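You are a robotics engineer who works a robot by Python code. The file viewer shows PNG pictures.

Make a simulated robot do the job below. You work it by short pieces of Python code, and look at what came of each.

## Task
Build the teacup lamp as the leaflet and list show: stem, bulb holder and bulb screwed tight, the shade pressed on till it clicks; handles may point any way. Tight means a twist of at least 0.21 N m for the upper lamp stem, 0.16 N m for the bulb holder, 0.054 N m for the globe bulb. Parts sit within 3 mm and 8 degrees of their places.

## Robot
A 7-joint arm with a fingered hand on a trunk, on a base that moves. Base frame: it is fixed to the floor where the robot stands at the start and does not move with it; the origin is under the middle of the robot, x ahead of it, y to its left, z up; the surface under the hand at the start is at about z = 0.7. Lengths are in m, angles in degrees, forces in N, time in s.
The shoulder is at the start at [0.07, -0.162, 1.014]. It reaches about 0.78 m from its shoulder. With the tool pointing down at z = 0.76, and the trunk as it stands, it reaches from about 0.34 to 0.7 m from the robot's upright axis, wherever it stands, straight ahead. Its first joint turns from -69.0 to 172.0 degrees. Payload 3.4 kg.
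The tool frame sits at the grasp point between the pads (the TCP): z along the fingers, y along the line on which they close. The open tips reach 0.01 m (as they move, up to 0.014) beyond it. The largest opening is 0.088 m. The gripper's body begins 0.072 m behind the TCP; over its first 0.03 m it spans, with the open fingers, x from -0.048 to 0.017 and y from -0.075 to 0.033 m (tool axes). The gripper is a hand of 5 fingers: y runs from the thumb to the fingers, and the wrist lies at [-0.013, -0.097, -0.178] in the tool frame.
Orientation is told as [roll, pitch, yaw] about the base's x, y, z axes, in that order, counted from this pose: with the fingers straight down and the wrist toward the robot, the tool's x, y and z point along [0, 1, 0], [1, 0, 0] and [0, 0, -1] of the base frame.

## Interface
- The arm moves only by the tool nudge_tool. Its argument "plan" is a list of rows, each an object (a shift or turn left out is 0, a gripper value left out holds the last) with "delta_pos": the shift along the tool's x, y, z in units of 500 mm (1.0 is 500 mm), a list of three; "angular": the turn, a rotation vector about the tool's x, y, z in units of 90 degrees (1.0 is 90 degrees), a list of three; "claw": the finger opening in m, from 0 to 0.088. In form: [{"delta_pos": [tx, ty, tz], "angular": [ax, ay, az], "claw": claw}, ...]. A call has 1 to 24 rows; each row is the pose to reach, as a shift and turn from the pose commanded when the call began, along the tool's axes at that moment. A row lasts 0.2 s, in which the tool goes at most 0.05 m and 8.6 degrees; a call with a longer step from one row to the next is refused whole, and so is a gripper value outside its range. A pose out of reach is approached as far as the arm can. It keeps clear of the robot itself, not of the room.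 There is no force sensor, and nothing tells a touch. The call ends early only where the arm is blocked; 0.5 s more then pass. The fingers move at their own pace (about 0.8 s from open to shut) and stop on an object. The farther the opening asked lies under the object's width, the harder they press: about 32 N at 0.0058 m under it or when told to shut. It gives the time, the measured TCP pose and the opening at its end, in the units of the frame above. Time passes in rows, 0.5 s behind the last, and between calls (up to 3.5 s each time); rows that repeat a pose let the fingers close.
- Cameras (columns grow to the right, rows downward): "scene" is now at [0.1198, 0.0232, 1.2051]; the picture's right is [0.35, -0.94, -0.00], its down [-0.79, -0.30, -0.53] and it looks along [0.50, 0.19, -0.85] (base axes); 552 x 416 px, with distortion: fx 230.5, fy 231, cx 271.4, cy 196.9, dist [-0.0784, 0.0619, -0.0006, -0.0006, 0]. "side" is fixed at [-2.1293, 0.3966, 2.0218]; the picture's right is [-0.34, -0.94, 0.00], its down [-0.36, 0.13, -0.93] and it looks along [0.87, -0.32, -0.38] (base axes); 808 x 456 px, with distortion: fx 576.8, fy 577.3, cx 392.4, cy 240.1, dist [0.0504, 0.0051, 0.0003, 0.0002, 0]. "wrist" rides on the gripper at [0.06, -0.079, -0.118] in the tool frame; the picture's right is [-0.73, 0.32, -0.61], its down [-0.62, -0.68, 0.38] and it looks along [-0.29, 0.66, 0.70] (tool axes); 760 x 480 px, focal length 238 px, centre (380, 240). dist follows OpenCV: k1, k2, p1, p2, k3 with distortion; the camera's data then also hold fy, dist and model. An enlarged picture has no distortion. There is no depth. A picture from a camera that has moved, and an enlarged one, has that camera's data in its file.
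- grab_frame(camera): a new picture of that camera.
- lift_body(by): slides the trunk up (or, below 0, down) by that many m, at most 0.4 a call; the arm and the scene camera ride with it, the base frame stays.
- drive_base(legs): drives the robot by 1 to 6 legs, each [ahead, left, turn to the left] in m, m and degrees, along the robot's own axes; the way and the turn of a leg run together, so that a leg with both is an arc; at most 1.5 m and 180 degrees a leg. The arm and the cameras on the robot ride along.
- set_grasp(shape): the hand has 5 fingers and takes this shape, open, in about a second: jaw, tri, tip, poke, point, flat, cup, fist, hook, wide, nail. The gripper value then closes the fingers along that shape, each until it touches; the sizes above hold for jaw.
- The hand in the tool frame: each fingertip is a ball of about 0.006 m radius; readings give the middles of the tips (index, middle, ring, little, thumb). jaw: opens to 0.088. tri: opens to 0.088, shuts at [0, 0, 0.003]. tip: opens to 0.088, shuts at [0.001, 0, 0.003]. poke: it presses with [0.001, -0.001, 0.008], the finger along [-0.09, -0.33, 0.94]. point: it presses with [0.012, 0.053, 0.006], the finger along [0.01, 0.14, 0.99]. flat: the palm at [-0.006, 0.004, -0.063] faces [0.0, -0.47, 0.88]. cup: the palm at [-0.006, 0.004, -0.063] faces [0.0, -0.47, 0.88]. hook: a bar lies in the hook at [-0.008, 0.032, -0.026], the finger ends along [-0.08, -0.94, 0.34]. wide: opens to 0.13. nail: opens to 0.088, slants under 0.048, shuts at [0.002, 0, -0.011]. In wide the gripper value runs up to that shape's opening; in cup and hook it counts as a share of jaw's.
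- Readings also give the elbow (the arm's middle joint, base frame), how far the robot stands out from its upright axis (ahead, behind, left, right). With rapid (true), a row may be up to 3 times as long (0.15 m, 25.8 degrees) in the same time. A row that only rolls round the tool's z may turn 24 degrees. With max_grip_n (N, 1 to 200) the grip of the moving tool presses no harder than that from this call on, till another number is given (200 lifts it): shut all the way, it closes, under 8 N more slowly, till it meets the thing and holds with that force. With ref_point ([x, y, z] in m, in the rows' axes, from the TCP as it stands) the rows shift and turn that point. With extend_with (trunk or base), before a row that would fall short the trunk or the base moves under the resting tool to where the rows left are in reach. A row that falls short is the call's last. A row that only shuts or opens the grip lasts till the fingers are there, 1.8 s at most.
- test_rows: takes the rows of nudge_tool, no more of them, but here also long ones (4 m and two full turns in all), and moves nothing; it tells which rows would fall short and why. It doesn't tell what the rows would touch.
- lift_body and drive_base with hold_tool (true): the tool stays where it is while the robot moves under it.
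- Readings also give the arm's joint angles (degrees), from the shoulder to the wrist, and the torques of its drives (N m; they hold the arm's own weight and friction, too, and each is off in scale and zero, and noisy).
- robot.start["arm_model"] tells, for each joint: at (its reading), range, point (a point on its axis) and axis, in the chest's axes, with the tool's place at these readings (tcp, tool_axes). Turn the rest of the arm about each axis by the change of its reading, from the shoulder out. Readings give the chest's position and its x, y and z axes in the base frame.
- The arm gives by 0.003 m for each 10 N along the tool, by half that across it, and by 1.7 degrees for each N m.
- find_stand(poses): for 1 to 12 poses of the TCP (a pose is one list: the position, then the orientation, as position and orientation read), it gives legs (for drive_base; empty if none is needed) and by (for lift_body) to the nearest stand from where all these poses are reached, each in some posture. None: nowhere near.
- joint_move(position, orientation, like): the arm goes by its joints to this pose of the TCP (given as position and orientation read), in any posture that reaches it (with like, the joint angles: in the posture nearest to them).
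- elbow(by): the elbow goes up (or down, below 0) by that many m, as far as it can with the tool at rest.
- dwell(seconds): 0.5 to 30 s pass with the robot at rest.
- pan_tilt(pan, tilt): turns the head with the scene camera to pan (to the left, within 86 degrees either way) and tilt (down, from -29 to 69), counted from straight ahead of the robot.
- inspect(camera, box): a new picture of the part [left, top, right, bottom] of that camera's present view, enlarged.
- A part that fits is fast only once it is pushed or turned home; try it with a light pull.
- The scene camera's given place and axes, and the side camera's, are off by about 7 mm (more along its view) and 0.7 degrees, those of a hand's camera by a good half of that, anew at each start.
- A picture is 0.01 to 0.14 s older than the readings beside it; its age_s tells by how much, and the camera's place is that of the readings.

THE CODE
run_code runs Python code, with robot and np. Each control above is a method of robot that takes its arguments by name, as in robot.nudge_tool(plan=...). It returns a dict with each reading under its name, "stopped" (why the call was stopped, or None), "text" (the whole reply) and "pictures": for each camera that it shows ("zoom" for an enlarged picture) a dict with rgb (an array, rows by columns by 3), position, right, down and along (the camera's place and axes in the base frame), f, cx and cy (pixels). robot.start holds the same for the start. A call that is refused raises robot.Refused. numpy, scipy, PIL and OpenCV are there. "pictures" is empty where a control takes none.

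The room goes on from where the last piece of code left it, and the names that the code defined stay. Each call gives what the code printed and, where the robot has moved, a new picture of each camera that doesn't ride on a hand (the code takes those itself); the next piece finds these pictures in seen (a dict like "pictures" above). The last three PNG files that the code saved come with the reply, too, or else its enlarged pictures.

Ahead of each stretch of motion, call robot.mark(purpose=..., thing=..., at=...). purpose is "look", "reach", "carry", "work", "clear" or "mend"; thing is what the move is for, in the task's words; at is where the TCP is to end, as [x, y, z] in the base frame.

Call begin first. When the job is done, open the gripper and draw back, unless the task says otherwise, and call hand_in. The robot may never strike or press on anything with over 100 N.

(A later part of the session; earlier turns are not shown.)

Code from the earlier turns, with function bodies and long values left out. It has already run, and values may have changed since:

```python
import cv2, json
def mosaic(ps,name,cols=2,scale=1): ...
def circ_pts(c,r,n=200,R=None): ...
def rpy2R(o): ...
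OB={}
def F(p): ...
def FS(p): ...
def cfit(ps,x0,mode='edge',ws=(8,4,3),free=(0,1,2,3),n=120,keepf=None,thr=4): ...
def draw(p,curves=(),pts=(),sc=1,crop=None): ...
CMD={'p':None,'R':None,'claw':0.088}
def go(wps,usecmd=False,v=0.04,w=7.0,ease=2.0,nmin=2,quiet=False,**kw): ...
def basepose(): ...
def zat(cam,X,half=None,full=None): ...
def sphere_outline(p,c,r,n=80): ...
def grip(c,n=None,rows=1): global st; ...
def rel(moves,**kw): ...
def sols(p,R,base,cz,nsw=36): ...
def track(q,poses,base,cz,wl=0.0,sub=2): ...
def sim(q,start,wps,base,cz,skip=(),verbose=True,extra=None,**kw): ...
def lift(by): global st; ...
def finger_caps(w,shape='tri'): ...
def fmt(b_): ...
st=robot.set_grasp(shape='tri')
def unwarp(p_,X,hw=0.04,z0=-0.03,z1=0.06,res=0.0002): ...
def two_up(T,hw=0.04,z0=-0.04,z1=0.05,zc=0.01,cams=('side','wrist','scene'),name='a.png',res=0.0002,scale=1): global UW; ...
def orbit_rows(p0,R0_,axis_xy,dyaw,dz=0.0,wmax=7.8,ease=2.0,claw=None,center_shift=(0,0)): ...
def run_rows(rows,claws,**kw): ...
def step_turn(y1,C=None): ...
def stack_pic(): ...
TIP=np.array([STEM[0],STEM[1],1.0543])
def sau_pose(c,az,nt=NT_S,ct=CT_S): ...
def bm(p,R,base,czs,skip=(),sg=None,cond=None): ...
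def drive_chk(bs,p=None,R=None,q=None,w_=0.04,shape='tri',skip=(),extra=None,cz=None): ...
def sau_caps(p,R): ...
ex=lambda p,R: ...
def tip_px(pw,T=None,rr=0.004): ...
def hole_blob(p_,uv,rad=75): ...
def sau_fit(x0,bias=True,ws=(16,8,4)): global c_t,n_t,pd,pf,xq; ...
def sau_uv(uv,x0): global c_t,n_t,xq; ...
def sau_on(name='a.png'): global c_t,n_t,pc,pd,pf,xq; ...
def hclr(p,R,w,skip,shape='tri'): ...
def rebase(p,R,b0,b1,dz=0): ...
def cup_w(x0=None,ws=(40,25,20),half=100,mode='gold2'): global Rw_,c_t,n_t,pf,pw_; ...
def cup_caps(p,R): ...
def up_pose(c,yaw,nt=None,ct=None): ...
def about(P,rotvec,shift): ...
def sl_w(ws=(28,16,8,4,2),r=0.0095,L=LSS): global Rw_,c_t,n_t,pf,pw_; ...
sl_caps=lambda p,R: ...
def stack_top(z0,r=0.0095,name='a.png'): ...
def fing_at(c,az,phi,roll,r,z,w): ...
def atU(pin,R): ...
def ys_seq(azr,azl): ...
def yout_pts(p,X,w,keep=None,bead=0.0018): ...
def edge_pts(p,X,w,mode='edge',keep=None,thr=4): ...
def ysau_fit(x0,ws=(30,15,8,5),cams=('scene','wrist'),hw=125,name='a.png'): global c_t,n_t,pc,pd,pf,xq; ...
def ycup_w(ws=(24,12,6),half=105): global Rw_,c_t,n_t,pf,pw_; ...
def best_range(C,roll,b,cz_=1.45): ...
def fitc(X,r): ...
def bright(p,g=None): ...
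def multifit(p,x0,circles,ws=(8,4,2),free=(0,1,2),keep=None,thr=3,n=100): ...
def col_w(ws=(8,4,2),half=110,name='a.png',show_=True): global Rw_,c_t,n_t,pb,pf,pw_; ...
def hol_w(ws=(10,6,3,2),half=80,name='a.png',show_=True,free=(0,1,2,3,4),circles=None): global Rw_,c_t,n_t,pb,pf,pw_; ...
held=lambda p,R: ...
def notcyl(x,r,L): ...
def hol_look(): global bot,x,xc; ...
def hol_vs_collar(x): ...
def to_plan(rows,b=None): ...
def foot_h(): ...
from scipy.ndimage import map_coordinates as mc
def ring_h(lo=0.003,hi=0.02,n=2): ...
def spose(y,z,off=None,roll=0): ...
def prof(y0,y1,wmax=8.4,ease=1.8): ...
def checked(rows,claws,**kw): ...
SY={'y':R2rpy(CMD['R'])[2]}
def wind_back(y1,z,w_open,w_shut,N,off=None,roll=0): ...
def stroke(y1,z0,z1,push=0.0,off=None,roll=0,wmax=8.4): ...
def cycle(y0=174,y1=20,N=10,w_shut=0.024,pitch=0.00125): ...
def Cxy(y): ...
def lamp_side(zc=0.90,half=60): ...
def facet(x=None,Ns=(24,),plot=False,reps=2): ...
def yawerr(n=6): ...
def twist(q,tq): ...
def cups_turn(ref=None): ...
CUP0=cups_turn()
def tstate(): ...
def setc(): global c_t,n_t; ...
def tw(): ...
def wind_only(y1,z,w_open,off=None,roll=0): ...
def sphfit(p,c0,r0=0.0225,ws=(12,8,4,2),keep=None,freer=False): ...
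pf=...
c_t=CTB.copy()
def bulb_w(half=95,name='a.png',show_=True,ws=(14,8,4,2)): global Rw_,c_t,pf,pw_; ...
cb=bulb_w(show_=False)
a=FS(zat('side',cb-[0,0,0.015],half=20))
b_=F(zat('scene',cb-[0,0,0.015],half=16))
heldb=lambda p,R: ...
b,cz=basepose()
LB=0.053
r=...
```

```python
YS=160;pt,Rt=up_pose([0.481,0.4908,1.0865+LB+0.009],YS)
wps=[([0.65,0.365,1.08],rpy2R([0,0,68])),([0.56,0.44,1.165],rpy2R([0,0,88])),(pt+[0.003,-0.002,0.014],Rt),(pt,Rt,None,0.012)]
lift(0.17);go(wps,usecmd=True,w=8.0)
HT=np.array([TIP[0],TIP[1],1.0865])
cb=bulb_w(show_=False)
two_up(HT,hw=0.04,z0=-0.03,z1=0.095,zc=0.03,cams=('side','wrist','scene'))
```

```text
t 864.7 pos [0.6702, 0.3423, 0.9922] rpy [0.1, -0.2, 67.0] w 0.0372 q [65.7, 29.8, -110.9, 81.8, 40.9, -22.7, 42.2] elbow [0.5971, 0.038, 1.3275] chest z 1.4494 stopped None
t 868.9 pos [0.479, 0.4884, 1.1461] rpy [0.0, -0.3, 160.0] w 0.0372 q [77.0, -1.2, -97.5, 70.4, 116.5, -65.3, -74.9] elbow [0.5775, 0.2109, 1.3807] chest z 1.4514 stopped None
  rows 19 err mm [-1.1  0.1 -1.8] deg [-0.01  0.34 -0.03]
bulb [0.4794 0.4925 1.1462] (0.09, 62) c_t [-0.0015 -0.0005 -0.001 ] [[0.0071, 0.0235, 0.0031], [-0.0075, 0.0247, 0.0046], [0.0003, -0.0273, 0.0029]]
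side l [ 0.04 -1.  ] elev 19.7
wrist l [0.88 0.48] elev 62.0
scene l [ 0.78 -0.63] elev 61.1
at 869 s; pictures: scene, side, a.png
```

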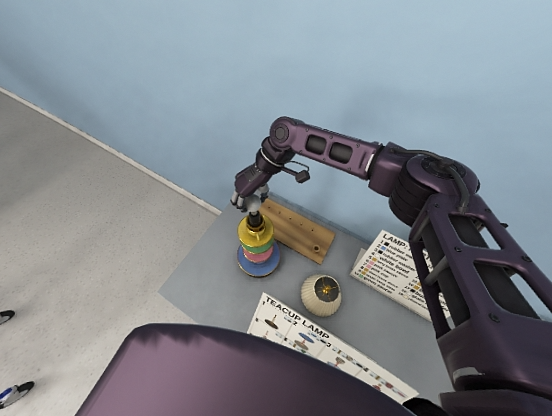

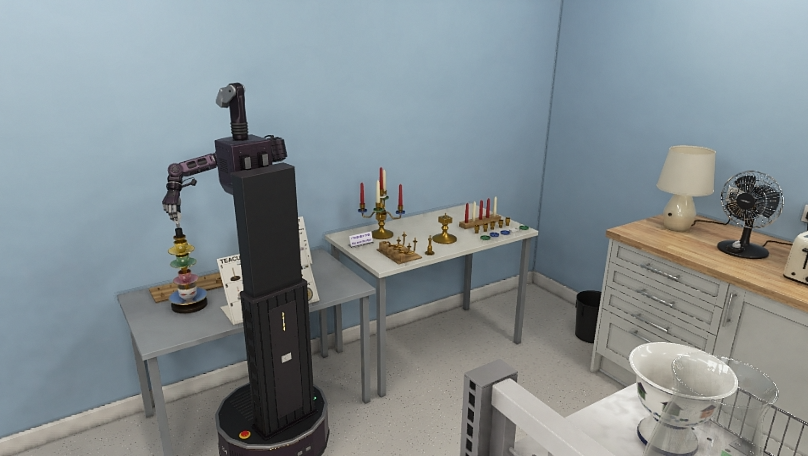

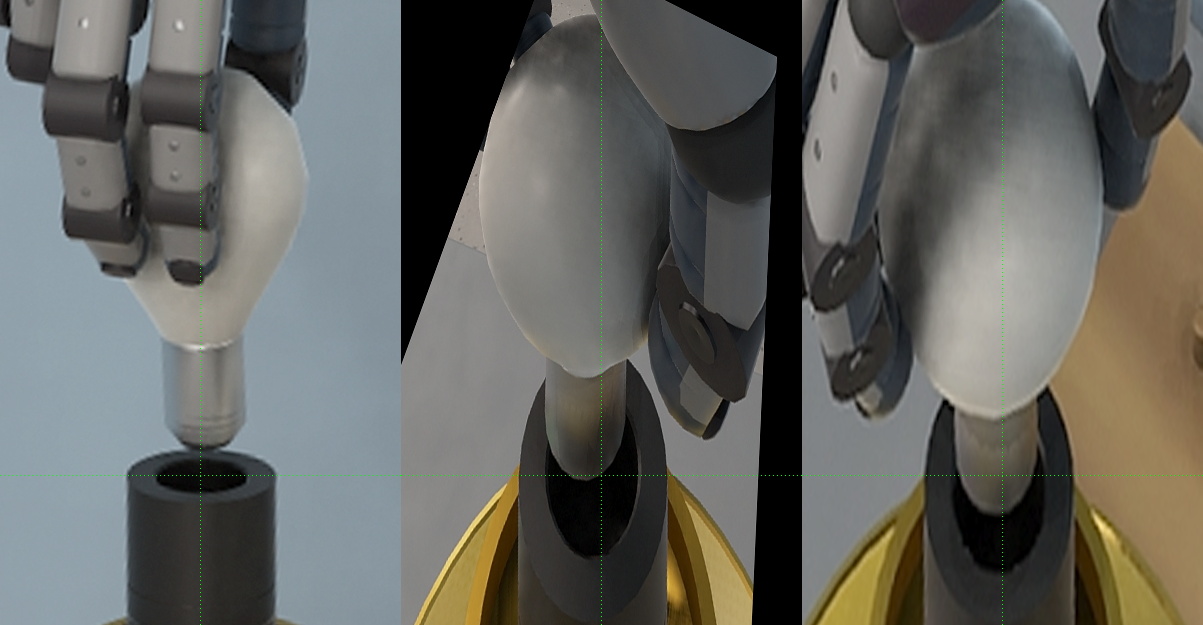

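```python
foot=CMD['p']+CMD['R']@c_t-[0,0,LB]
pa,Ra=about(foot,[2.0,0,0],[0.0012,0.0005,-0.003]);pb_,Rb_=about(foot,[2.0,0,0],[0.0012,0.0005,-0.017])
go([(pa,Ra,None,0.003),(pb_,Rb_)],usecmd=True,v=0.005)
cb=bulb_w(show_=False)
two_up(HT,hw=0.04,z0=-0.03,z1=0.075,zc=0.025,cams=('side','wrist','scene'))
```

```text
t 870.8 pos [0.4801, 0.4886, 1.1281] rpy [-1.7, -0.6, 159.9] w 0.0372 q [75.5, -0.3, -99.0, 70.8, 115.9, -62.2, -77.1] elbow [0.5734, 0.2067, 1.369] chest z 1.4507 stopped None
  rows 6 err mm [-0.4  0.3 -1.6] deg [-0.24 -0.04 -0.13]
bulb [0.4821 0.4901 1.1305] (0.09, 61) c_t [-0.0016 -0.0005 -0.001 ] [[0.0071, 0.0235, 0.0031], [-0.0075, 0.0247, 0.0046], [0.0003, -0.0273, 0.0029]]
side l [ 0.04 -1.  ] elev 19.7
wrist l [0.88 0.47] elev 57.6
scene l [ 0.78 -0.63] elev 61.1
at 871 s; pictures: scene, side, a.png
```

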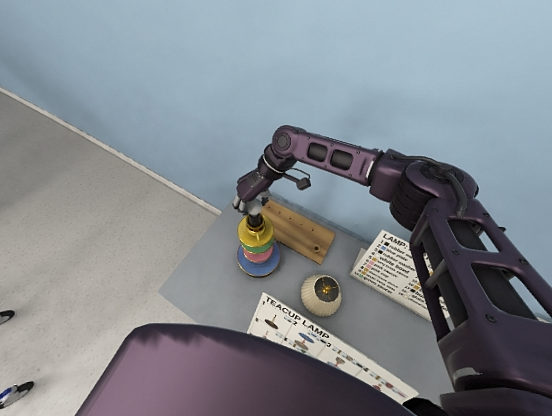

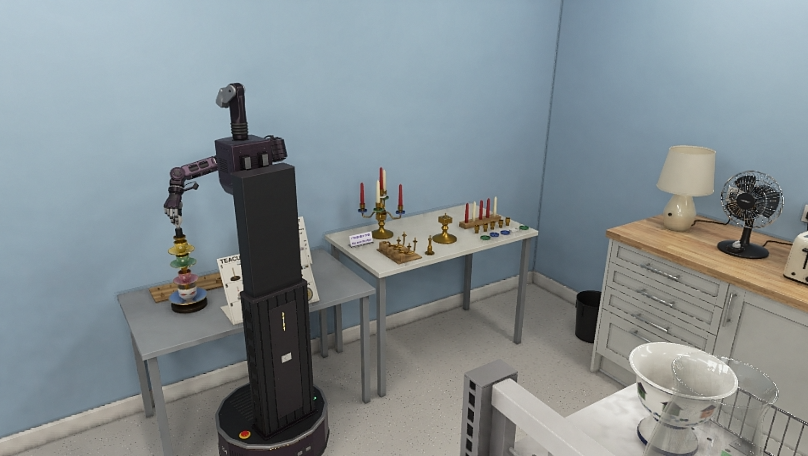

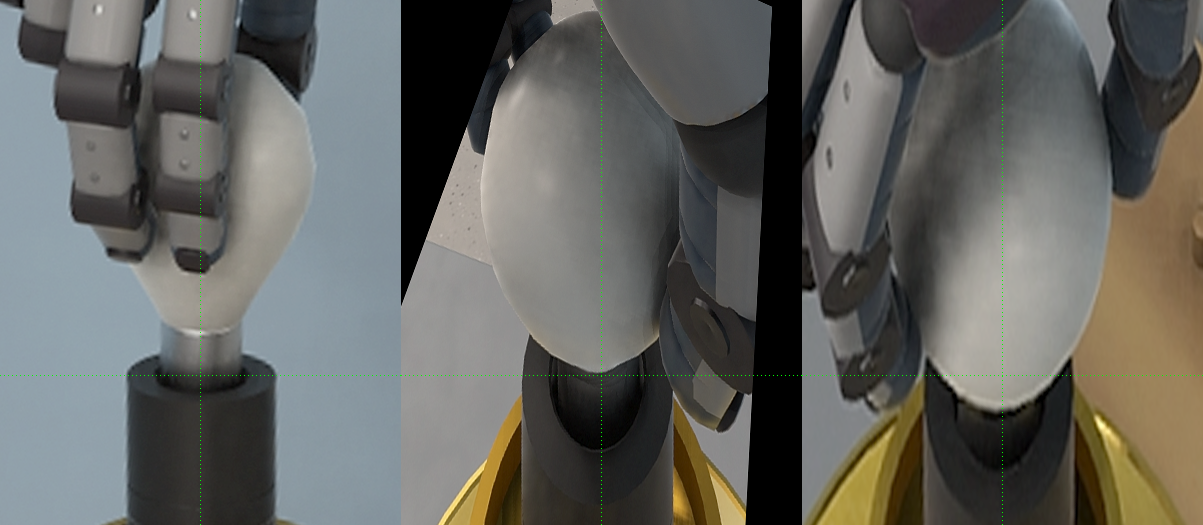

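```python
def bulb_h(n=3,rr=(0.0100,0.0128),plot=False):
    out=[]
    for _ in range(n):
        p_=FS(zat('side',HT+[0,0,0.02],half=22));im,s,z,l=unwarp(p_,HT,0.03,-0.005,0.04,0.0001);a=cv2.GaussianBlur(im.astype('f4'),(0,0),1.5);m=a[...,0]-a[...,2]
        bg=np.median(m[:,-15:]);res=[]
        for sg in(1,-1):
            P=[]
            for i in range(len(z)):
                row=m[i,len(s)//2::sg];ss=np.abs(s[len(s)//2::sg]);inner=np.median(row[60:80]);g=a[i,len(s)//2::sg].mean(1)
                if inner<bg+12 or g[70]<110: continue
                th=(inner+bg)/2;j=np.argmax(row[80:]<th)+80
                if rr[0]<ss[j]<rr[1] and abs(g[j+12:j+25].mean()-np.median(a[i,-15:].mean(1)))<10: P.append((ss[j]-1e-4*(th-row[j])/(row[j-1]-row[j]),z[i]))
            P=np.array(P)
            res.append(np.median(P[:,1]-(P[:,0]-0.011)*1.75)*1e3 if len(P)>10 else np.nan)
        out.append(res)
    o=np.nanmean(out,0);return round(float(o.mean()),2),o.round(2).tolist()
print('before',bulb_h())
rel([[0,0.0002,-0.005]],v=0.003)
print('after',bulb_h());cb=bulb_w(show_=False)
two_up(HT,hw=0.04,z0=-0.03,z1=0.075,zc=0.025,cams=('side','wrist'))
```

```text
code360:16: RuntimeWarning: Mean of empty slice
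  o=np.nanmean(out,0);return round(float(o.mean()),2),o.round(2).tolist()
before (nan, [15.93, nan])
t 872.1 pos [0.4804, 0.4871, 1.1247] rpy [-1.7, -0.7, 160.0] w 0.0354 q [74.9, -0.4, -99.0, 70.3, 115.7, -62.2, -77.6] elbow [0.5721, 0.2087, 1.368] chest z 1.4507 stopped None
  rows 4 err mm [-0.3 -0.7 -1.4] deg [-0.2   0.05 -0.08]
after (nan, [14.7, nan])
bulb [0.4825 0.4907 1.1279] (0.09, 60) c_t [-0.0024 -0.0007 -0.0047] [[0.007, 0.0229, 0.0026], [-0.0068, 0.0241, 0.0041], [0.0001, -0.0264, 0.0032]]
side l [ 0.04 -1.  ] elev 19.7
wrist l [0.88 0.47] elev 56.5
at 872 s; pictures: scene, side, a.png
```

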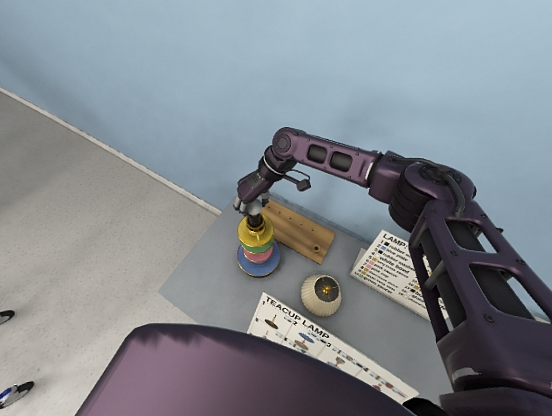

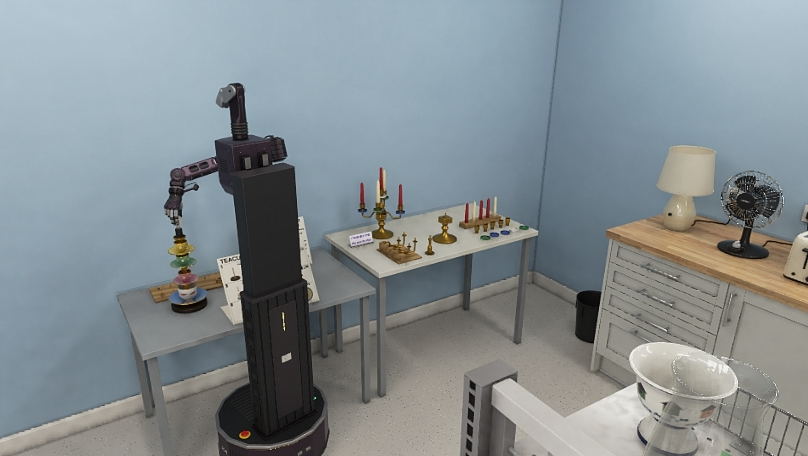

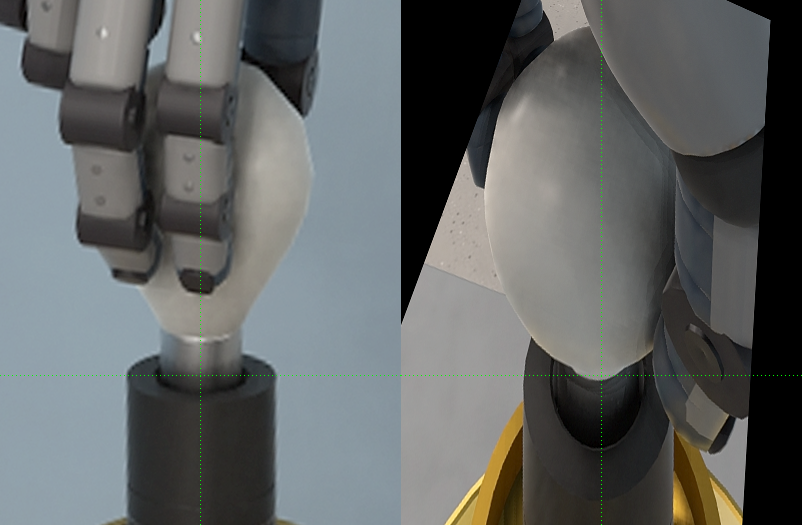

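```python
import warnings;warnings.filterwarnings('ignore')
def neck_h(n=3):
    """height (mm over the holder's top) of the bright line between glass and cap"""
    out=[]
    for _ in range(n):
        p_=FS(zat('side',HT+[0,0,0.02],half=22));im,s,z,l=unwarp(p_,HT,0.03,-0.008,0.04,0.0001);g=cv2.GaussianBlur(im.astype('f4'),(0,0),1.2);m=g[...,0]-g[...,2]
        el=np.tan(np.radians(19.7));ss=np.arange(-0.006,0.0061,0.0002);zs=np.arange(-0.001,0.014,0.0001)
        pr=lambda A:np.array([np.mean(mc(A,[(z[0]-(zz-np.sqrt(0.0083**2-ss**2)*el))/0.0001,(ss+0.0003-s[0])/0.0001],order=1)) for zz in zs])
        a=pr(g.mean(2));d=a[10:]-a[:-10];i=d.argmax();out.append(zs[i+5]*1e3)
    return round(float(np.mean(out)),2),round(float(d[i]),1)
print(neck_h(),bulb_h())
robot.mark(purpose='work',thing='globe bulb',at=[0.4825,0.4909,1.121])
ax=CMD['p']+CMD['R']@c_t;print('axis in cmd',ax)
rows=orbit_rows(CMD['p'],CMD['R'],ax[:2],-130,-0.0018,wmax=8.2,center_shift=(0.4828-ax[0],0.4904-ax[1]))
checked([(r[0],r[1]) for r in rows],[CMD['claw']]*len(rows));SY['y']=30
print(neck_h(),bulb_h());cb=bulb_w(show_=False)
two_up(HT,hw=0.04,z0=-0.03,z1=0.075,zc=0.025,cams=('side','wrist'))
```

```text
(9.7, 53.8) (nan, [14.73, nan])
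axis in cmd [0.4825 0.4905 1.1301]
t 876.1 yaw 30 err [-1.   0.3 -1.2] [ 0.12 -0.05 -0.28] q [  87  -12 -118  100   46  -81  119] ez 1.4189 cz 1.4476 w 0.0347
(8.93, 54.7) (14.49, [14.16, 14.83])
bulb [0.4798 0.4911 1.1294] (0.08, 61) c_t [-0.0016 -0.0019 -0.0066] [[0.0069, 0.0212, 0.0033], [-0.0064, 0.0226, 0.0044], [0.0001, -0.0264, 0.0032]]
side l [ 0.04 -1.  ] elev 19.7
wrist l [-0.21 -0.98] elev 56.0
at 876 s; pictures: scene, side, a.png
```

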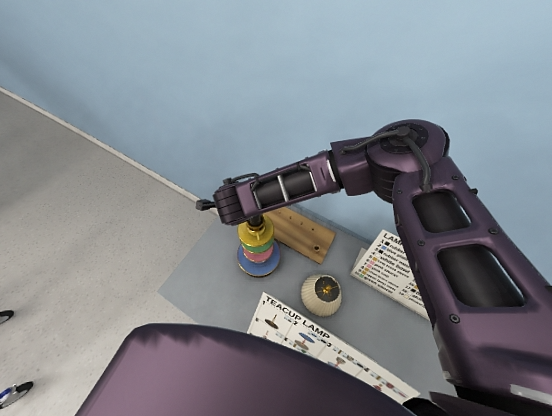

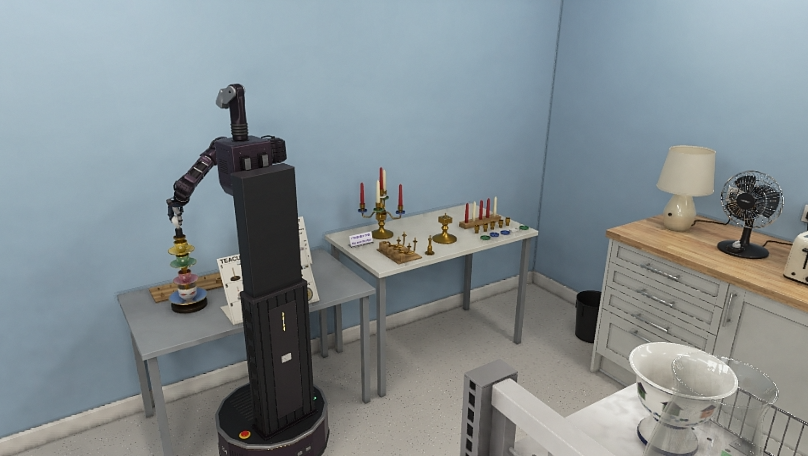

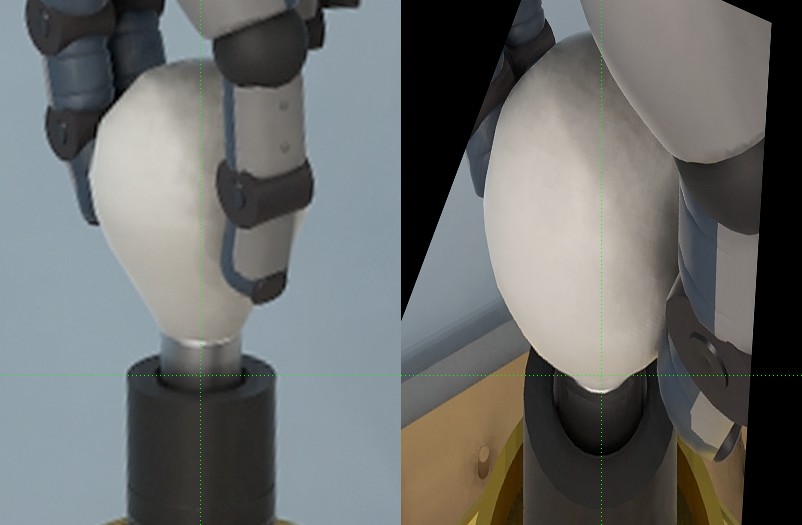

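```python
OFB=np.array([-0.001,0.0,0.003]);BL=[(0,9.7),(130,8.93)]
def bcycle(y0=174,y1=24,N=8,w_shut=0.0395,pitch=0.0026):
    zg=1.0865+BL[-1][1]*1e-3+0.0318
    wind_back(y0,zg,0.056,w_shut,N,off=OFB);stroke(y1,zg,zg-pitch*(y0-y1)/360,push=0.0003,off=OFB)
    h=neck_h();BL.append((BL[-1][0]+y0-y1,h[0]));print('neck',h,BL[-1],'T',tw(),np.array(st['fingertips'])[[0,1,4]].tolist())
bcycle();c_t=np.array([-0.001,0,0.002]);cb=bulb_w(show_=False)
two_up(HT,hw=0.04,z0=-0.03,z1=0.075,zc=0.025,cams=('side','wrist'))
```

```text
t 881.0 yaw 174 err [-1.2  0.8 -0.9] [ 0.03  0.48 -0.09] q [ 75  -7 -98  60 119 -75 -92] ez 1.3674 cz 1.4489 w 0.0568
grip w 0.0388 tips [[0.0078, 0.0234, 0.0034], [-0.0071, 0.0241, 0.0033], [-0.0202, -0.0061, -0.0509], [-0.0298, -0.007, -0.0558], [-0.0006, -0.0291, 0.0027]] stopped None
t 887.1 yaw 24 err [-0.3  0.5 -1.4] [ 0.09  0.1  -0.1 ] q [  89  -13 -119  100   50  -80  125] ez 1.4336 cz 1.4492 w 0.0393
neck (7.7, 64.7) (280, 7.7) T 0.15 [[0.007, 0.0245, 0.004], [-0.0071, 0.0248, 0.0041], [-0.0001, -0.0289, 0.0016]]
bulb [0.4817 0.4899 1.1259] (0.08, 64) c_t [-0.001  -0.0009  0.0015] [[0.007, 0.0245, 0.004], [-0.0071, 0.0248, 0.0041], [-0.0001, -0.0289, 0.0016]]
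side l [ 0.04 -1.  ] elev 19.7
wrist l [-0.27 -0.96] elev 58.7
at 887 s; pictures: scene, side, a.png
```

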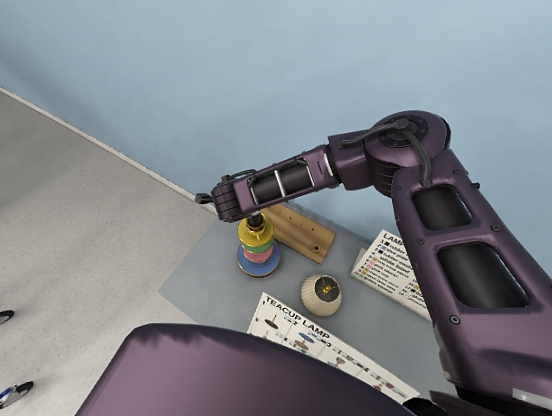

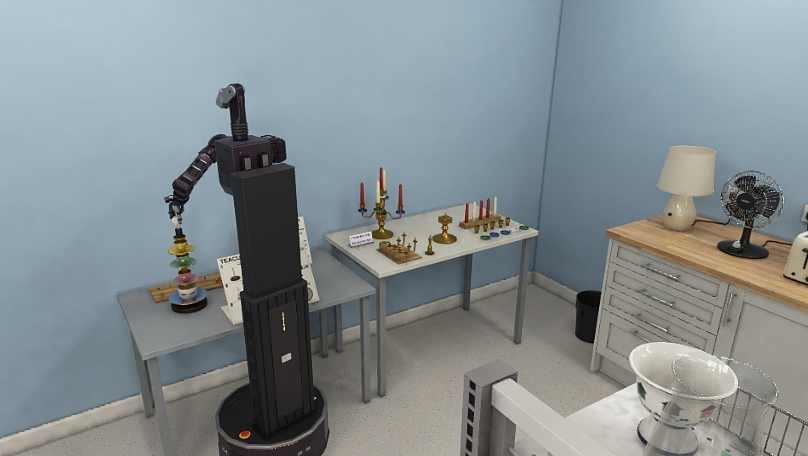

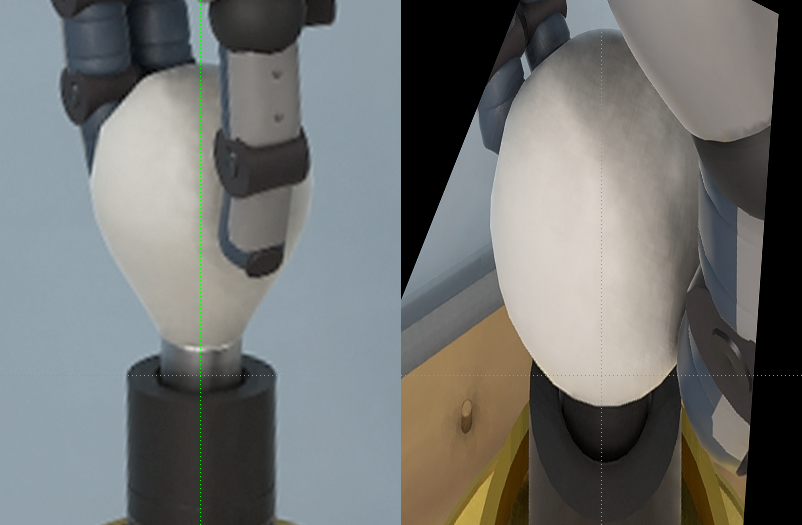

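```python
for _ in range(4):
    bcycle(pitch=0.0028)
    if BL[-2][1]-BL[-1][1]<0.9: print('seat?');break
cb=bulb_w(show_=False)
two_up(HT,hw=0.04,z0=-0.03,z1=0.075,zc=0.025,cams=('side','wrist'))
```

```text
t 892.5 yaw 174 err [-0.7  0.9 -0.9] [-0.17  0.16 -0.01] q [ 74  -7 -97  59 117 -76 -91] ez 1.3652 cz 1.4488 w 0.0561
grip w 0.0392 tips [[0.0076, 0.025, 0.0034], [-0.0064, 0.0252, 0.003], [-0.0207, -0.0061, -0.0513], [-0.0296, -0.007, -0.0566], [0.0004, -0.0273, 0.0026]] stopped None
t 898.5 yaw 24 err [ 0.4  0.4 -1.6] [ 0.01 -0.01 -0.06] q [  88  -13 -119   99   49  -81  125] ez 1.4289 cz 1.4556 w 0.0384
neck (6.6, 55.8) (430, 6.6) T 0.18 [[0.008, 0.0257, 0.0041], [-0.006, 0.0252, 0.0045], [0.0001, -0.0274, 0.0034]]
t 903.9 yaw 174 err [-0.3  0.6  0.9] [-0.05 -0.15 -0.15] q [ 74  -7 -98  59 118 -75 -92] ez 1.3699 cz 1.4561 w 0.0549
grip w 0.0395 tips [[0.0063, 0.025, 0.0027], [-0.0077, 0.025, 0.0031], [-0.0209, -0.0062, -0.0504], [-0.0302, -0.0066, -0.0558], [-0.0006, -0.0261, 0.0011]] stopped None
t 909.8 yaw 24 err [-1.   1.4  1.2] [-0.12  0.08 -0.02] q [  88  -13 -119   99   49  -81  125] ez 1.4303 cz 1.4564 w 0.0388
neck (5.5, 72.5) (580, 5.5) T 0.18 [[0.0082, 0.0257, 0.0043], [-0.0068, 0.026, 0.0042], [-0.0004, -0.0273, 0.0028]]
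t 915.1 yaw 174 err [-0.1  0.3  0.5] [-0.23  0.07 -0.25] q [ 74  -7 -98  59 117 -75 -92] ez 1.3687 cz 1.4563 w 0.0593
grip w 0.0395 tips [[0.0069, 0.0236, 0.0027], [-0.0067, 0.0243, 0.0024], [-0.0212, -0.0044, -0.0502], [-0.0307, -0.0054, -0.0549], [0.0004, -0.0294, 0.0027]] stopped None
t 922.2 yaw 24 err [-1.4  1.  -1.9] [-0.06  0.1  -0.19] q [  87  -13 -120   98   48  -81  125] ez 1.4268 cz 1.4569 w 0.0395
neck (4.4, 89.4) (730, 4.4) T 0.19 [[0.0076, 0.025, 0.0035], [-0.0077, 0.0244, 0.0029], [-0.0002, -0.0277, 0.0033]]
t 927.5 yaw 174 err [-0.4 -0.1 -2.7] [ 0.01  0.17 -0.07] q [ 73  -7 -98  58 117 -75 -92] ez 1.3647 cz 1.4569 w 0.0572
grip w 0.0379 tips [[0.007, 0.0244, 0.0025], [-0.0083, 0.0244, 0.0033], [-0.0214, -0.0043, -0.0514], [-0.0299, -0.0059, -0.0573], [0.0, -0.0284, 0.0034]] stopped None
t 933.6 yaw 24 err [-1.2 -0.6 -1.8] [-0.19 -0.01 -0.21] q [  87  -13 -120   98   48  -81  125] ez 1.4283 cz 1.4555 w 0.0398
neck (3.1, 83.4) (880, 3.1) T 0.17 [[0.0077, 0.0245, 0.0024], [-0.0067, 0.0253, 0.0039], [0.0008, -0.0275, 0.0038]]
bulb [0.4816 0.4899 1.1209] (0.08, 66) c_t [-0.0005 -0.0002  0.0014] [[0.0077, 0.0245, 0.0024], [-0.0067, 0.0253, 0.0039], [0.0008, -0.0275, 0.0038]]
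side l [ 0.04 -1.  ] elev 19.7
wrist l [-0.27 -0.96] elev 57.6
at 934 s; pictures: scene, side, a.png
```

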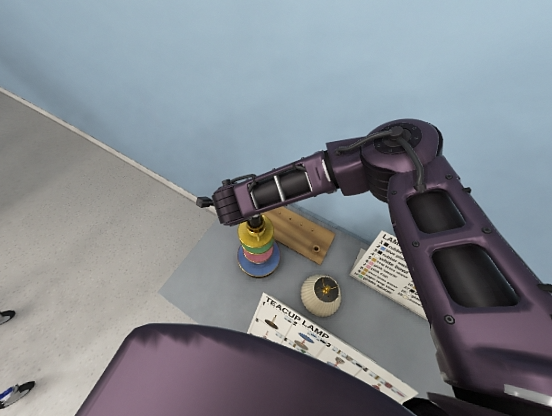

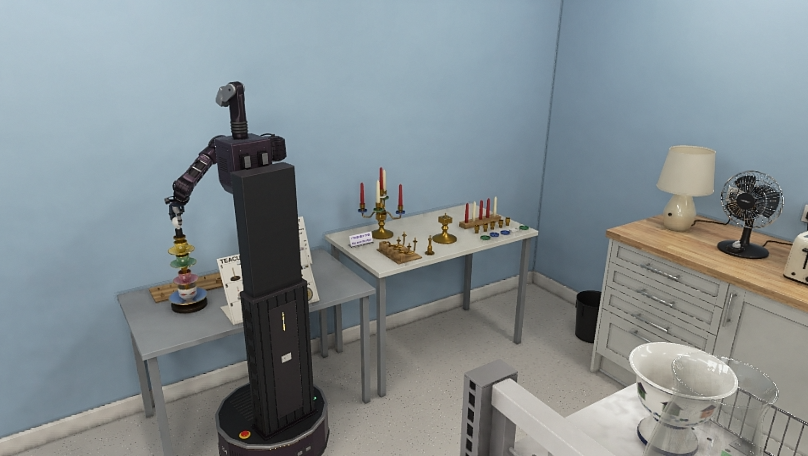

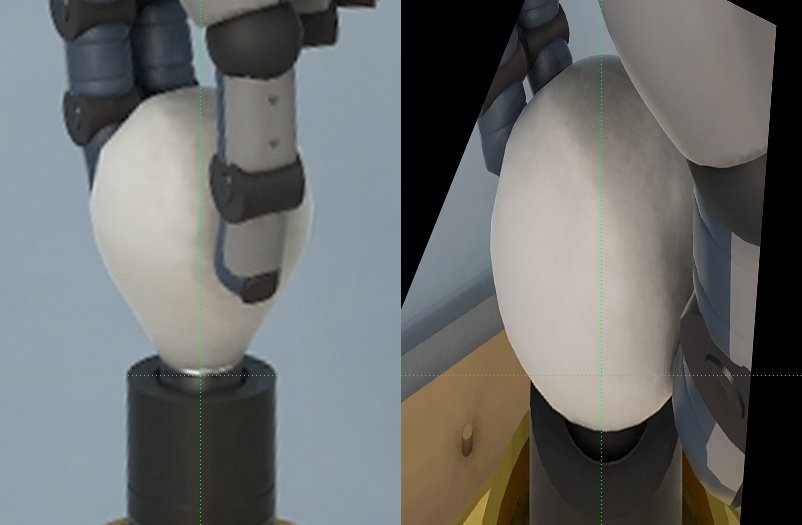

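```python
for _ in range(2):
    bcycle(pitch=0.0028)
    if BL[-2][1]-BL[-1][1]<0.9 or tw()>0.225: print('seat?');break
cb=bulb_w(show_=False)
two_up(HT,hw=0.04,z0=-0.03,z1=0.075,zc=0.025,cams=('side','wrist'))
```

```text
t 938.9 yaw 174 err [-0.9  1.7 -1. ] [ 0.01 -0.14  0.14] q [ 74  -7 -98  58 117 -75 -92] ez 1.3647 cz 1.4557 w 0.0593
grip w 0.0388 tips [[0.0079, 0.0237, 0.0027], [-0.0067, 0.0238, 0.0038], [-0.02, -0.0067, -0.0521], [-0.0296, -0.0072, -0.0553], [0.0, -0.0282, 0.0024]] stopped None
t 944.8 yaw 24 err [ 0.2  0.3 -2. ] [ 0.   -0.14 -0.09] q [  87  -13 -120   98   48  -81  125] ez 1.4253 cz 1.4536 w 0.0394
neck (2.1, 77.7) (1030, 2.1) T 0.18 [[0.0084, 0.0251, 0.0039], [-0.0064, 0.0252, 0.0038], [0.0, -0.0281, 0.0035]]
t 950.0 yaw 174 err [-1.   0.3 -2.4] [-0.16  0.25 -0.17] q [ 73  -8 -98  58 117 -75 -92] ez 1.3623 cz 1.4541 w 0.0572
grip w 0.0388 tips [[0.0075, 0.0244, 0.002], [-0.0072, 0.024, 0.003], [-0.0215, -0.006, -0.0522], [-0.03, -0.0068, -0.0559], [0.0, -0.0271, 0.0033]] stopped None
t 956.1 yaw 24 err [ 0.2  0.6 -0.4] [ 0.11 -0.04 -0.27] q [  87  -13 -120   99   48  -81  125] ez 1.4267 cz 1.4534 w 0.0392
neck (1.3, 76.9) (1180, 1.3) T 0.2 [[0.0074, 0.0255, 0.0035], [-0.0077, 0.025, 0.0042], [0.0, -0.0271, 0.0033]]
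seat?
bulb [0.4822 0.4919 1.1193] (0.07, 65) c_t [-0.0004 -0.0005  0.0015] [[0.0074, 0.0255, 0.0035], [-0.0077, 0.025, 0.0042], [0.0, -0.0271, 0.0033]]
side l [ 0.04 -1.  ] elev 19.7
wrist l [-0.29 -0.96] elev 57.5
at 956 s; pictures: scene, side, a.png
```

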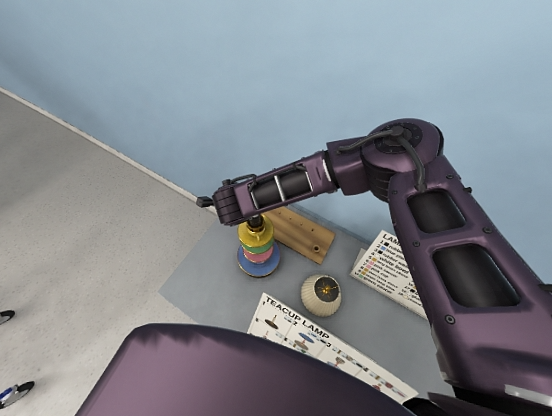

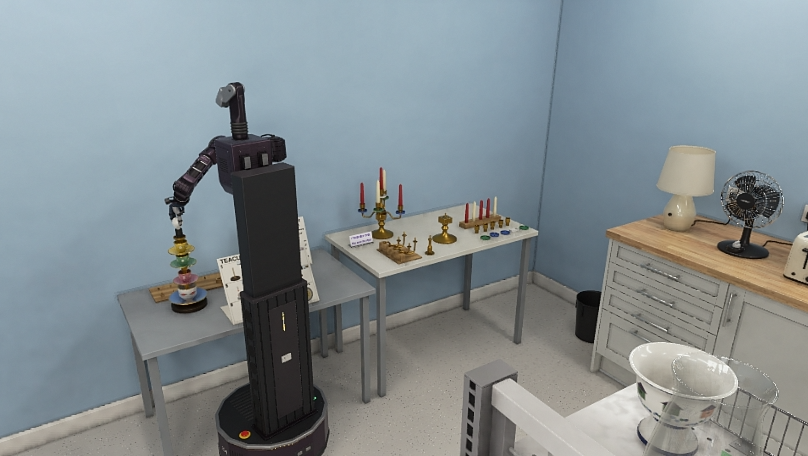

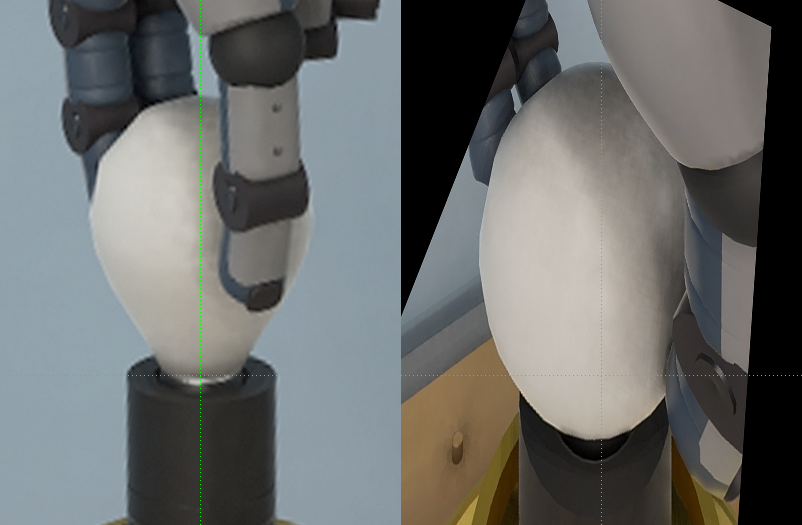

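```python
ZB=1.0865+0.0013+0.0318
wind_back(100,ZB,0.056,0.036,13,off=OFB);print('fresh T',tw(),yawerr(1),neck_h(),bulb_h())
stroke(78,ZB,ZB,off=OFB,wmax=5);print('T',tw(),yawerr(1),neck_h(),bulb_h(),np.array(st['fingertips'])[[0,1,4]].tolist(),st['joint torques'][4:])
cb=bulb_w(show_=False);cups_turn(CUP0)
two_up(HT,hw=0.04,z0=-0.03,z1=0.075,zc=0.025,cams=('side','wrist'))
```

```text
t 959.7 yaw 100 err [-0.3 -0.6 -1.3] [-0.09  0.01 -0.16] q [  88    4 -119   99   57  -29   39] ez 1.4287 cz 1.4532 w 0.0587
grip w 0.0369 tips [[0.008, 0.0249, 0.0042], [-0.0077, 0.0258, 0.0041], [-0.0211, -0.0043, -0.0537], [-0.0311, -0.0046, -0.0591], [0.0, -0.0261, 0.0028]] stopped None
fresh T 0.34 (-0.16, 0.0, -0.2) (1.3, 76.9) (6.93, [6.5, 7.36])
t 963.9 yaw 78 err [ 0.2 -0.2 -1.5] [-0.37 -0.02  0.15] q [  79    6 -110  104   39  -52   64] ez 1.3857 cz 1.4531 w 0.0373
T 0.31 (0.1, 0.0, 0.2) (1.2, 75.9) (nan, [6.38, nan]) [[0.0068, 0.0242, 0.0029], [-0.0073, 0.0242, 0.0028], [-0.0015, -0.0253, 0.0016]] [-0.89, 0.18, 0.29]
bulb [0.4834 0.4904 1.1204] (0.09, 65) c_t [-0.0009  0.0007  0.0011] [[0.0068, 0.0242, 0.0029], [-0.0073, 0.0242, 0.0028], [-0.0015, -0.0253, 0.0016]]
cups pink/green/yellow shift mm [[0.019999999552965164, -0.0], [-0.20000000298023224, -0.009999999776482582], [-0.20999999344348907, 0.0]]
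side l [ 0.04 -1.  ] elev 19.7
wrist l [ 0.62 -0.78] elev 57.7
at 964 s; pictures: scene, side, a.png
```

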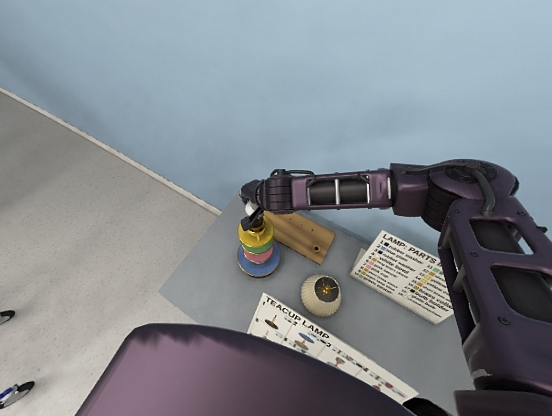

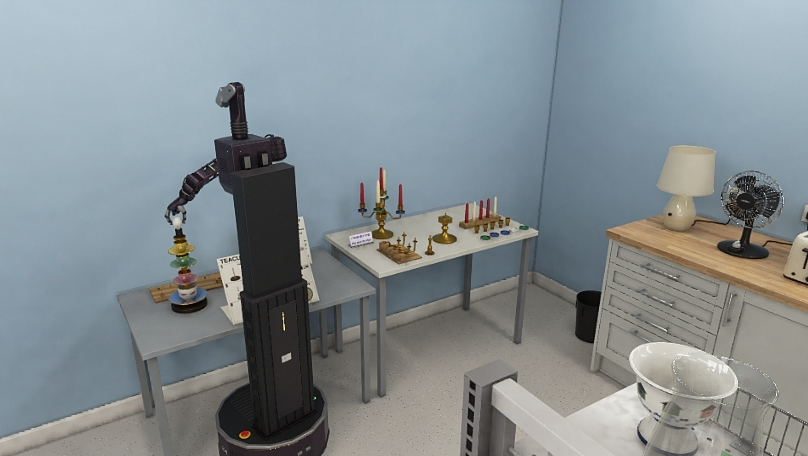

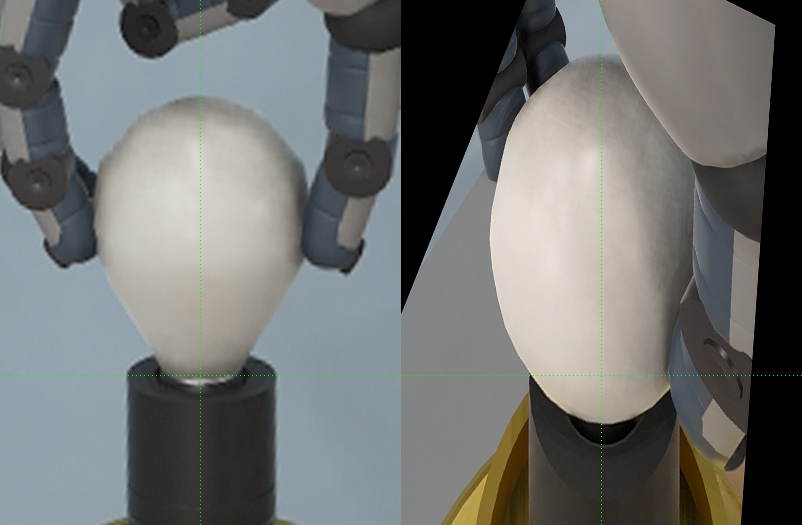

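```python
stroke(64,ZB,ZB,off=OFB,wmax=4);T1=tw();y1=yawerr(1);print('T',T1,y1,neck_h(),bulb_h(),np.array(st['fingertips'])[[0,1,4]].tolist(),st['joint torques'][4:])
cb=bulb_w(show_=False)
two_up(HT,hw=0.04,z0=-0.03,z1=0.075,zc=0.025,cams=('side','wrist'))
```

```text
t 965.7 yaw 64 err [ 1.1 -0.8 -2. ] [-0.05  0.04  0.08] q [  76    4 -108  105   34  -64   78] ez 1.3702 cz 1.455 w 0.0373
T 0.43 (0.06, 0.0, 0.1) (1.1, 79.5) (nan, [6.52, nan]) [[0.0082, 0.0244, 0.0026], [-0.0069, 0.0245, 0.0038], [-0.0017, -0.0266, 0.0026]] [-0.92, 0.6, 0.52]
bulb [0.4821 0.491  1.1201] (0.08, 67) c_t [ 0.0011 -0.      0.0008] [[0.0082, 0.0244, 0.0026], [-0.0069, 0.0245, 0.0038], [-0.0017, -0.0266, 0.0026]]
side l [ 0.04 -1.  ] elev 19.7
wrist l [ 0.42 -0.91] elev 57.8
at 966 s; pictures: scene, side, a.png
```

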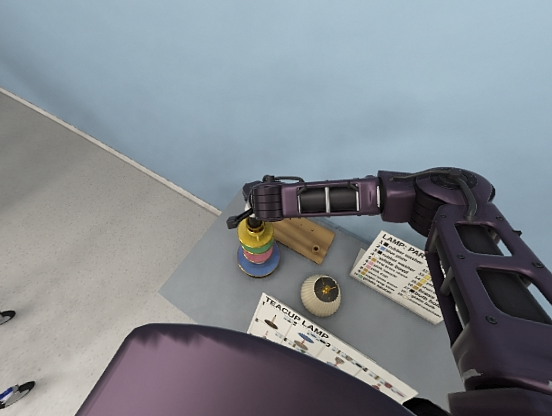

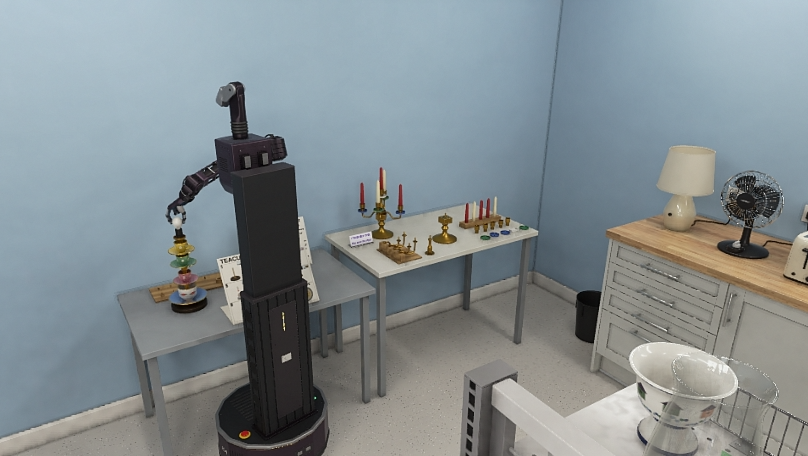

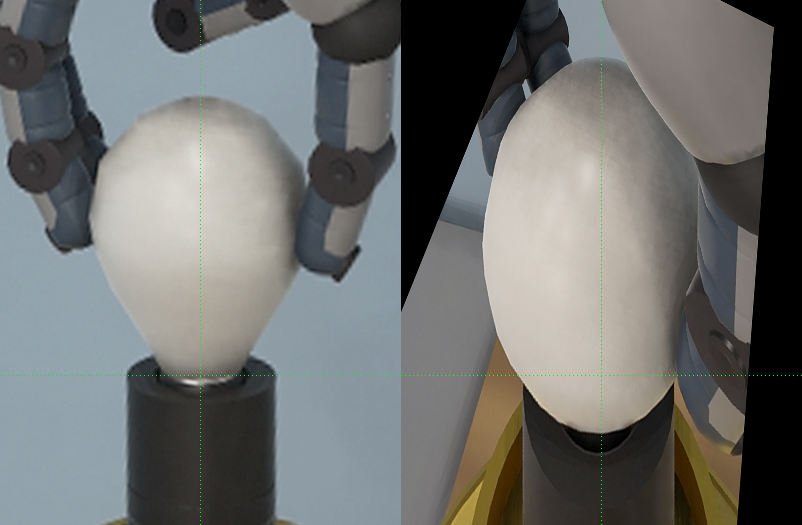

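```python
robot.mark(purpose='clear',thing='globe bulb',at=[0.483,0.49,1.165])
grip(0.058,13);print('unloaded T',tw(),yawerr(1),neck_h(),st['joint torques'][4:])
SC=np.array([0.5475,0.216,0.80])
pS=F(zat('scene',SC-[0,0,0.02],half=28));pS2=F(zat('scene',SC,half=14))
mosaic([pS['rgb'],pS2['rgb']],'a.png',scale=1.6)
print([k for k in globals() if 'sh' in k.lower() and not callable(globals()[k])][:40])
import os;print([f for f in os.listdir('.') if not f[0].isdigit()][:80])
```

```text
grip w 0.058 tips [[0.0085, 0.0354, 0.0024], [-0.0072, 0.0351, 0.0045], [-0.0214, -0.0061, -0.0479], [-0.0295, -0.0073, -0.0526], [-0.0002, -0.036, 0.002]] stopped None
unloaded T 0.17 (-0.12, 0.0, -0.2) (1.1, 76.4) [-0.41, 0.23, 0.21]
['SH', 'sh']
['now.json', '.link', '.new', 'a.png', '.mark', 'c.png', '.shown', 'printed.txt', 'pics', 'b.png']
at 968 s; pictures: scene, side, a.png
```

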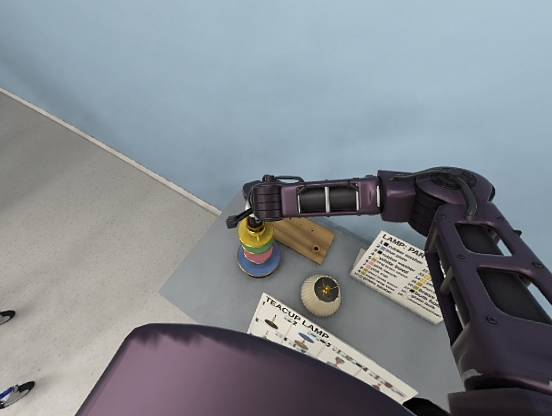

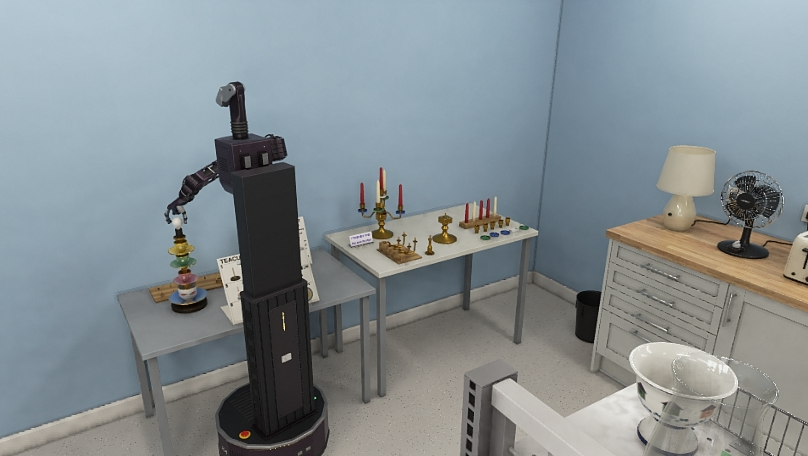

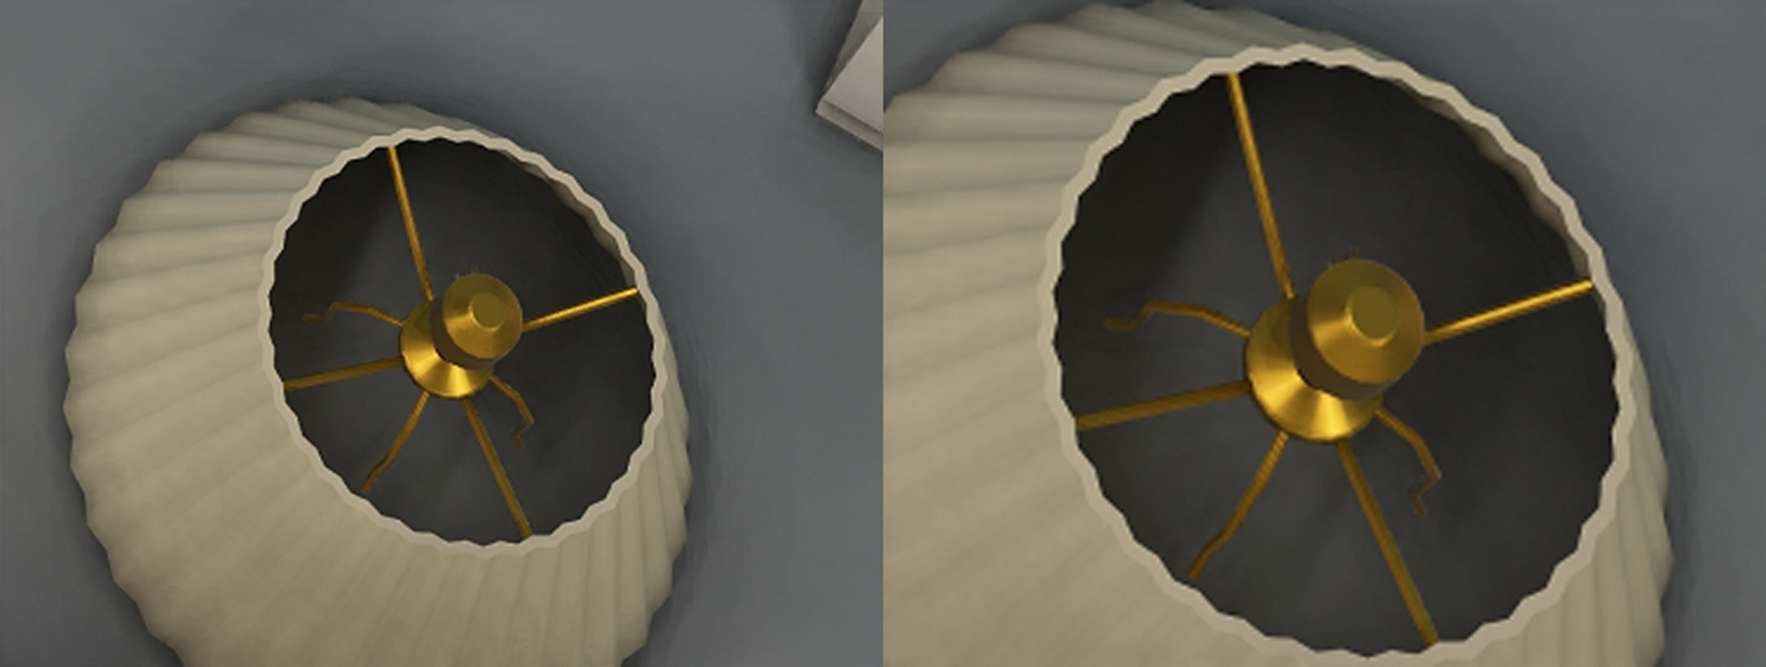

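```python
pS=F(zat('scene',SC-[0,0,0.05],half=34))
def nearside(p,c,sg=1,th=-0.3): 
    v=p['position']-c;v[2]=0;v/=np.linalg.norm(v);return lambda p_,X,x:((X-c)@v)*sg>th*x[3]
xb=cfit([pS],[0.5475,0.216,0.6995,0.08],'edge',(20,10,5,3),free=(0,1,3),keepf=nearside(pS,SC,1,-0.6));print('bottom',xb,cfit.err)
xt=cfit([pS],[xb[0],xb[1],0.80,0.046],'edge',(20,10,5,3),free=(2,3));print('top ring',xt,cfit.err)
xt2=cfit([pS2],xt[:4],'edge',(20,10,5,3),free=(0,1,3));print('top ring free',xt2,cfit.err)
def on_axis(p,uv,c):
    d=np.array([(uv[0]-p['cx'])/p['f'],(uv[1]-p['cy'])/p['f'],1])@np.array([p['right'],p['down'],p['along']]);o=p['position']
    t=((c[:2]-o[:2])@d[:2])/(d[:2]@d[:2]);X=o+d*t;return X,t/p['f']
for nm,uv,dpx in [('knob flat top',(1371,313),50),('knob shoulder',(1365,322),118),('knob low ring',(1353,340),125),('hub top ring',(1316,368),140),('top ring',(1338,357),585)]:
    X,sc=on_axis(pS2,((uv[0]-883)/1.6,uv[1]/1.6),xt2);print(nm,X,'r',round(sc*dpx/1.6/2,4))
mosaic([draw(pS,[circ_pts(xb[:3],xb[3],80),circ_pts(xt[:3],xt[3],80)])],'a.png',cols=1,scale=1.8)
```

```text
bottom [0.5455 0.2162 0.6995 0.0777 0.     0.    ] (0.8800207429101332, 78)
top ring [0.5455 0.2162 0.8005 0.0434 0.     0.    ] (0.49061511706089933, 120)
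top ring free [0.5455 0.2162 0.8005 0.0434 0.     0.    ] (0.8415161547102856, 120)
knob flat top [0.5455 0.2163 0.8273] r 0.0038
knob shoulder [0.5455 0.216  0.822 ] r 0.009
knob low ring [0.5454 0.2153 0.8113] r 0.0096
hub top ring [0.5455 0.216  0.7865] r 0.0111
top ring [0.5453 0.215  0.7995] r 0.0456
at 968 s; pictures: a.png
```

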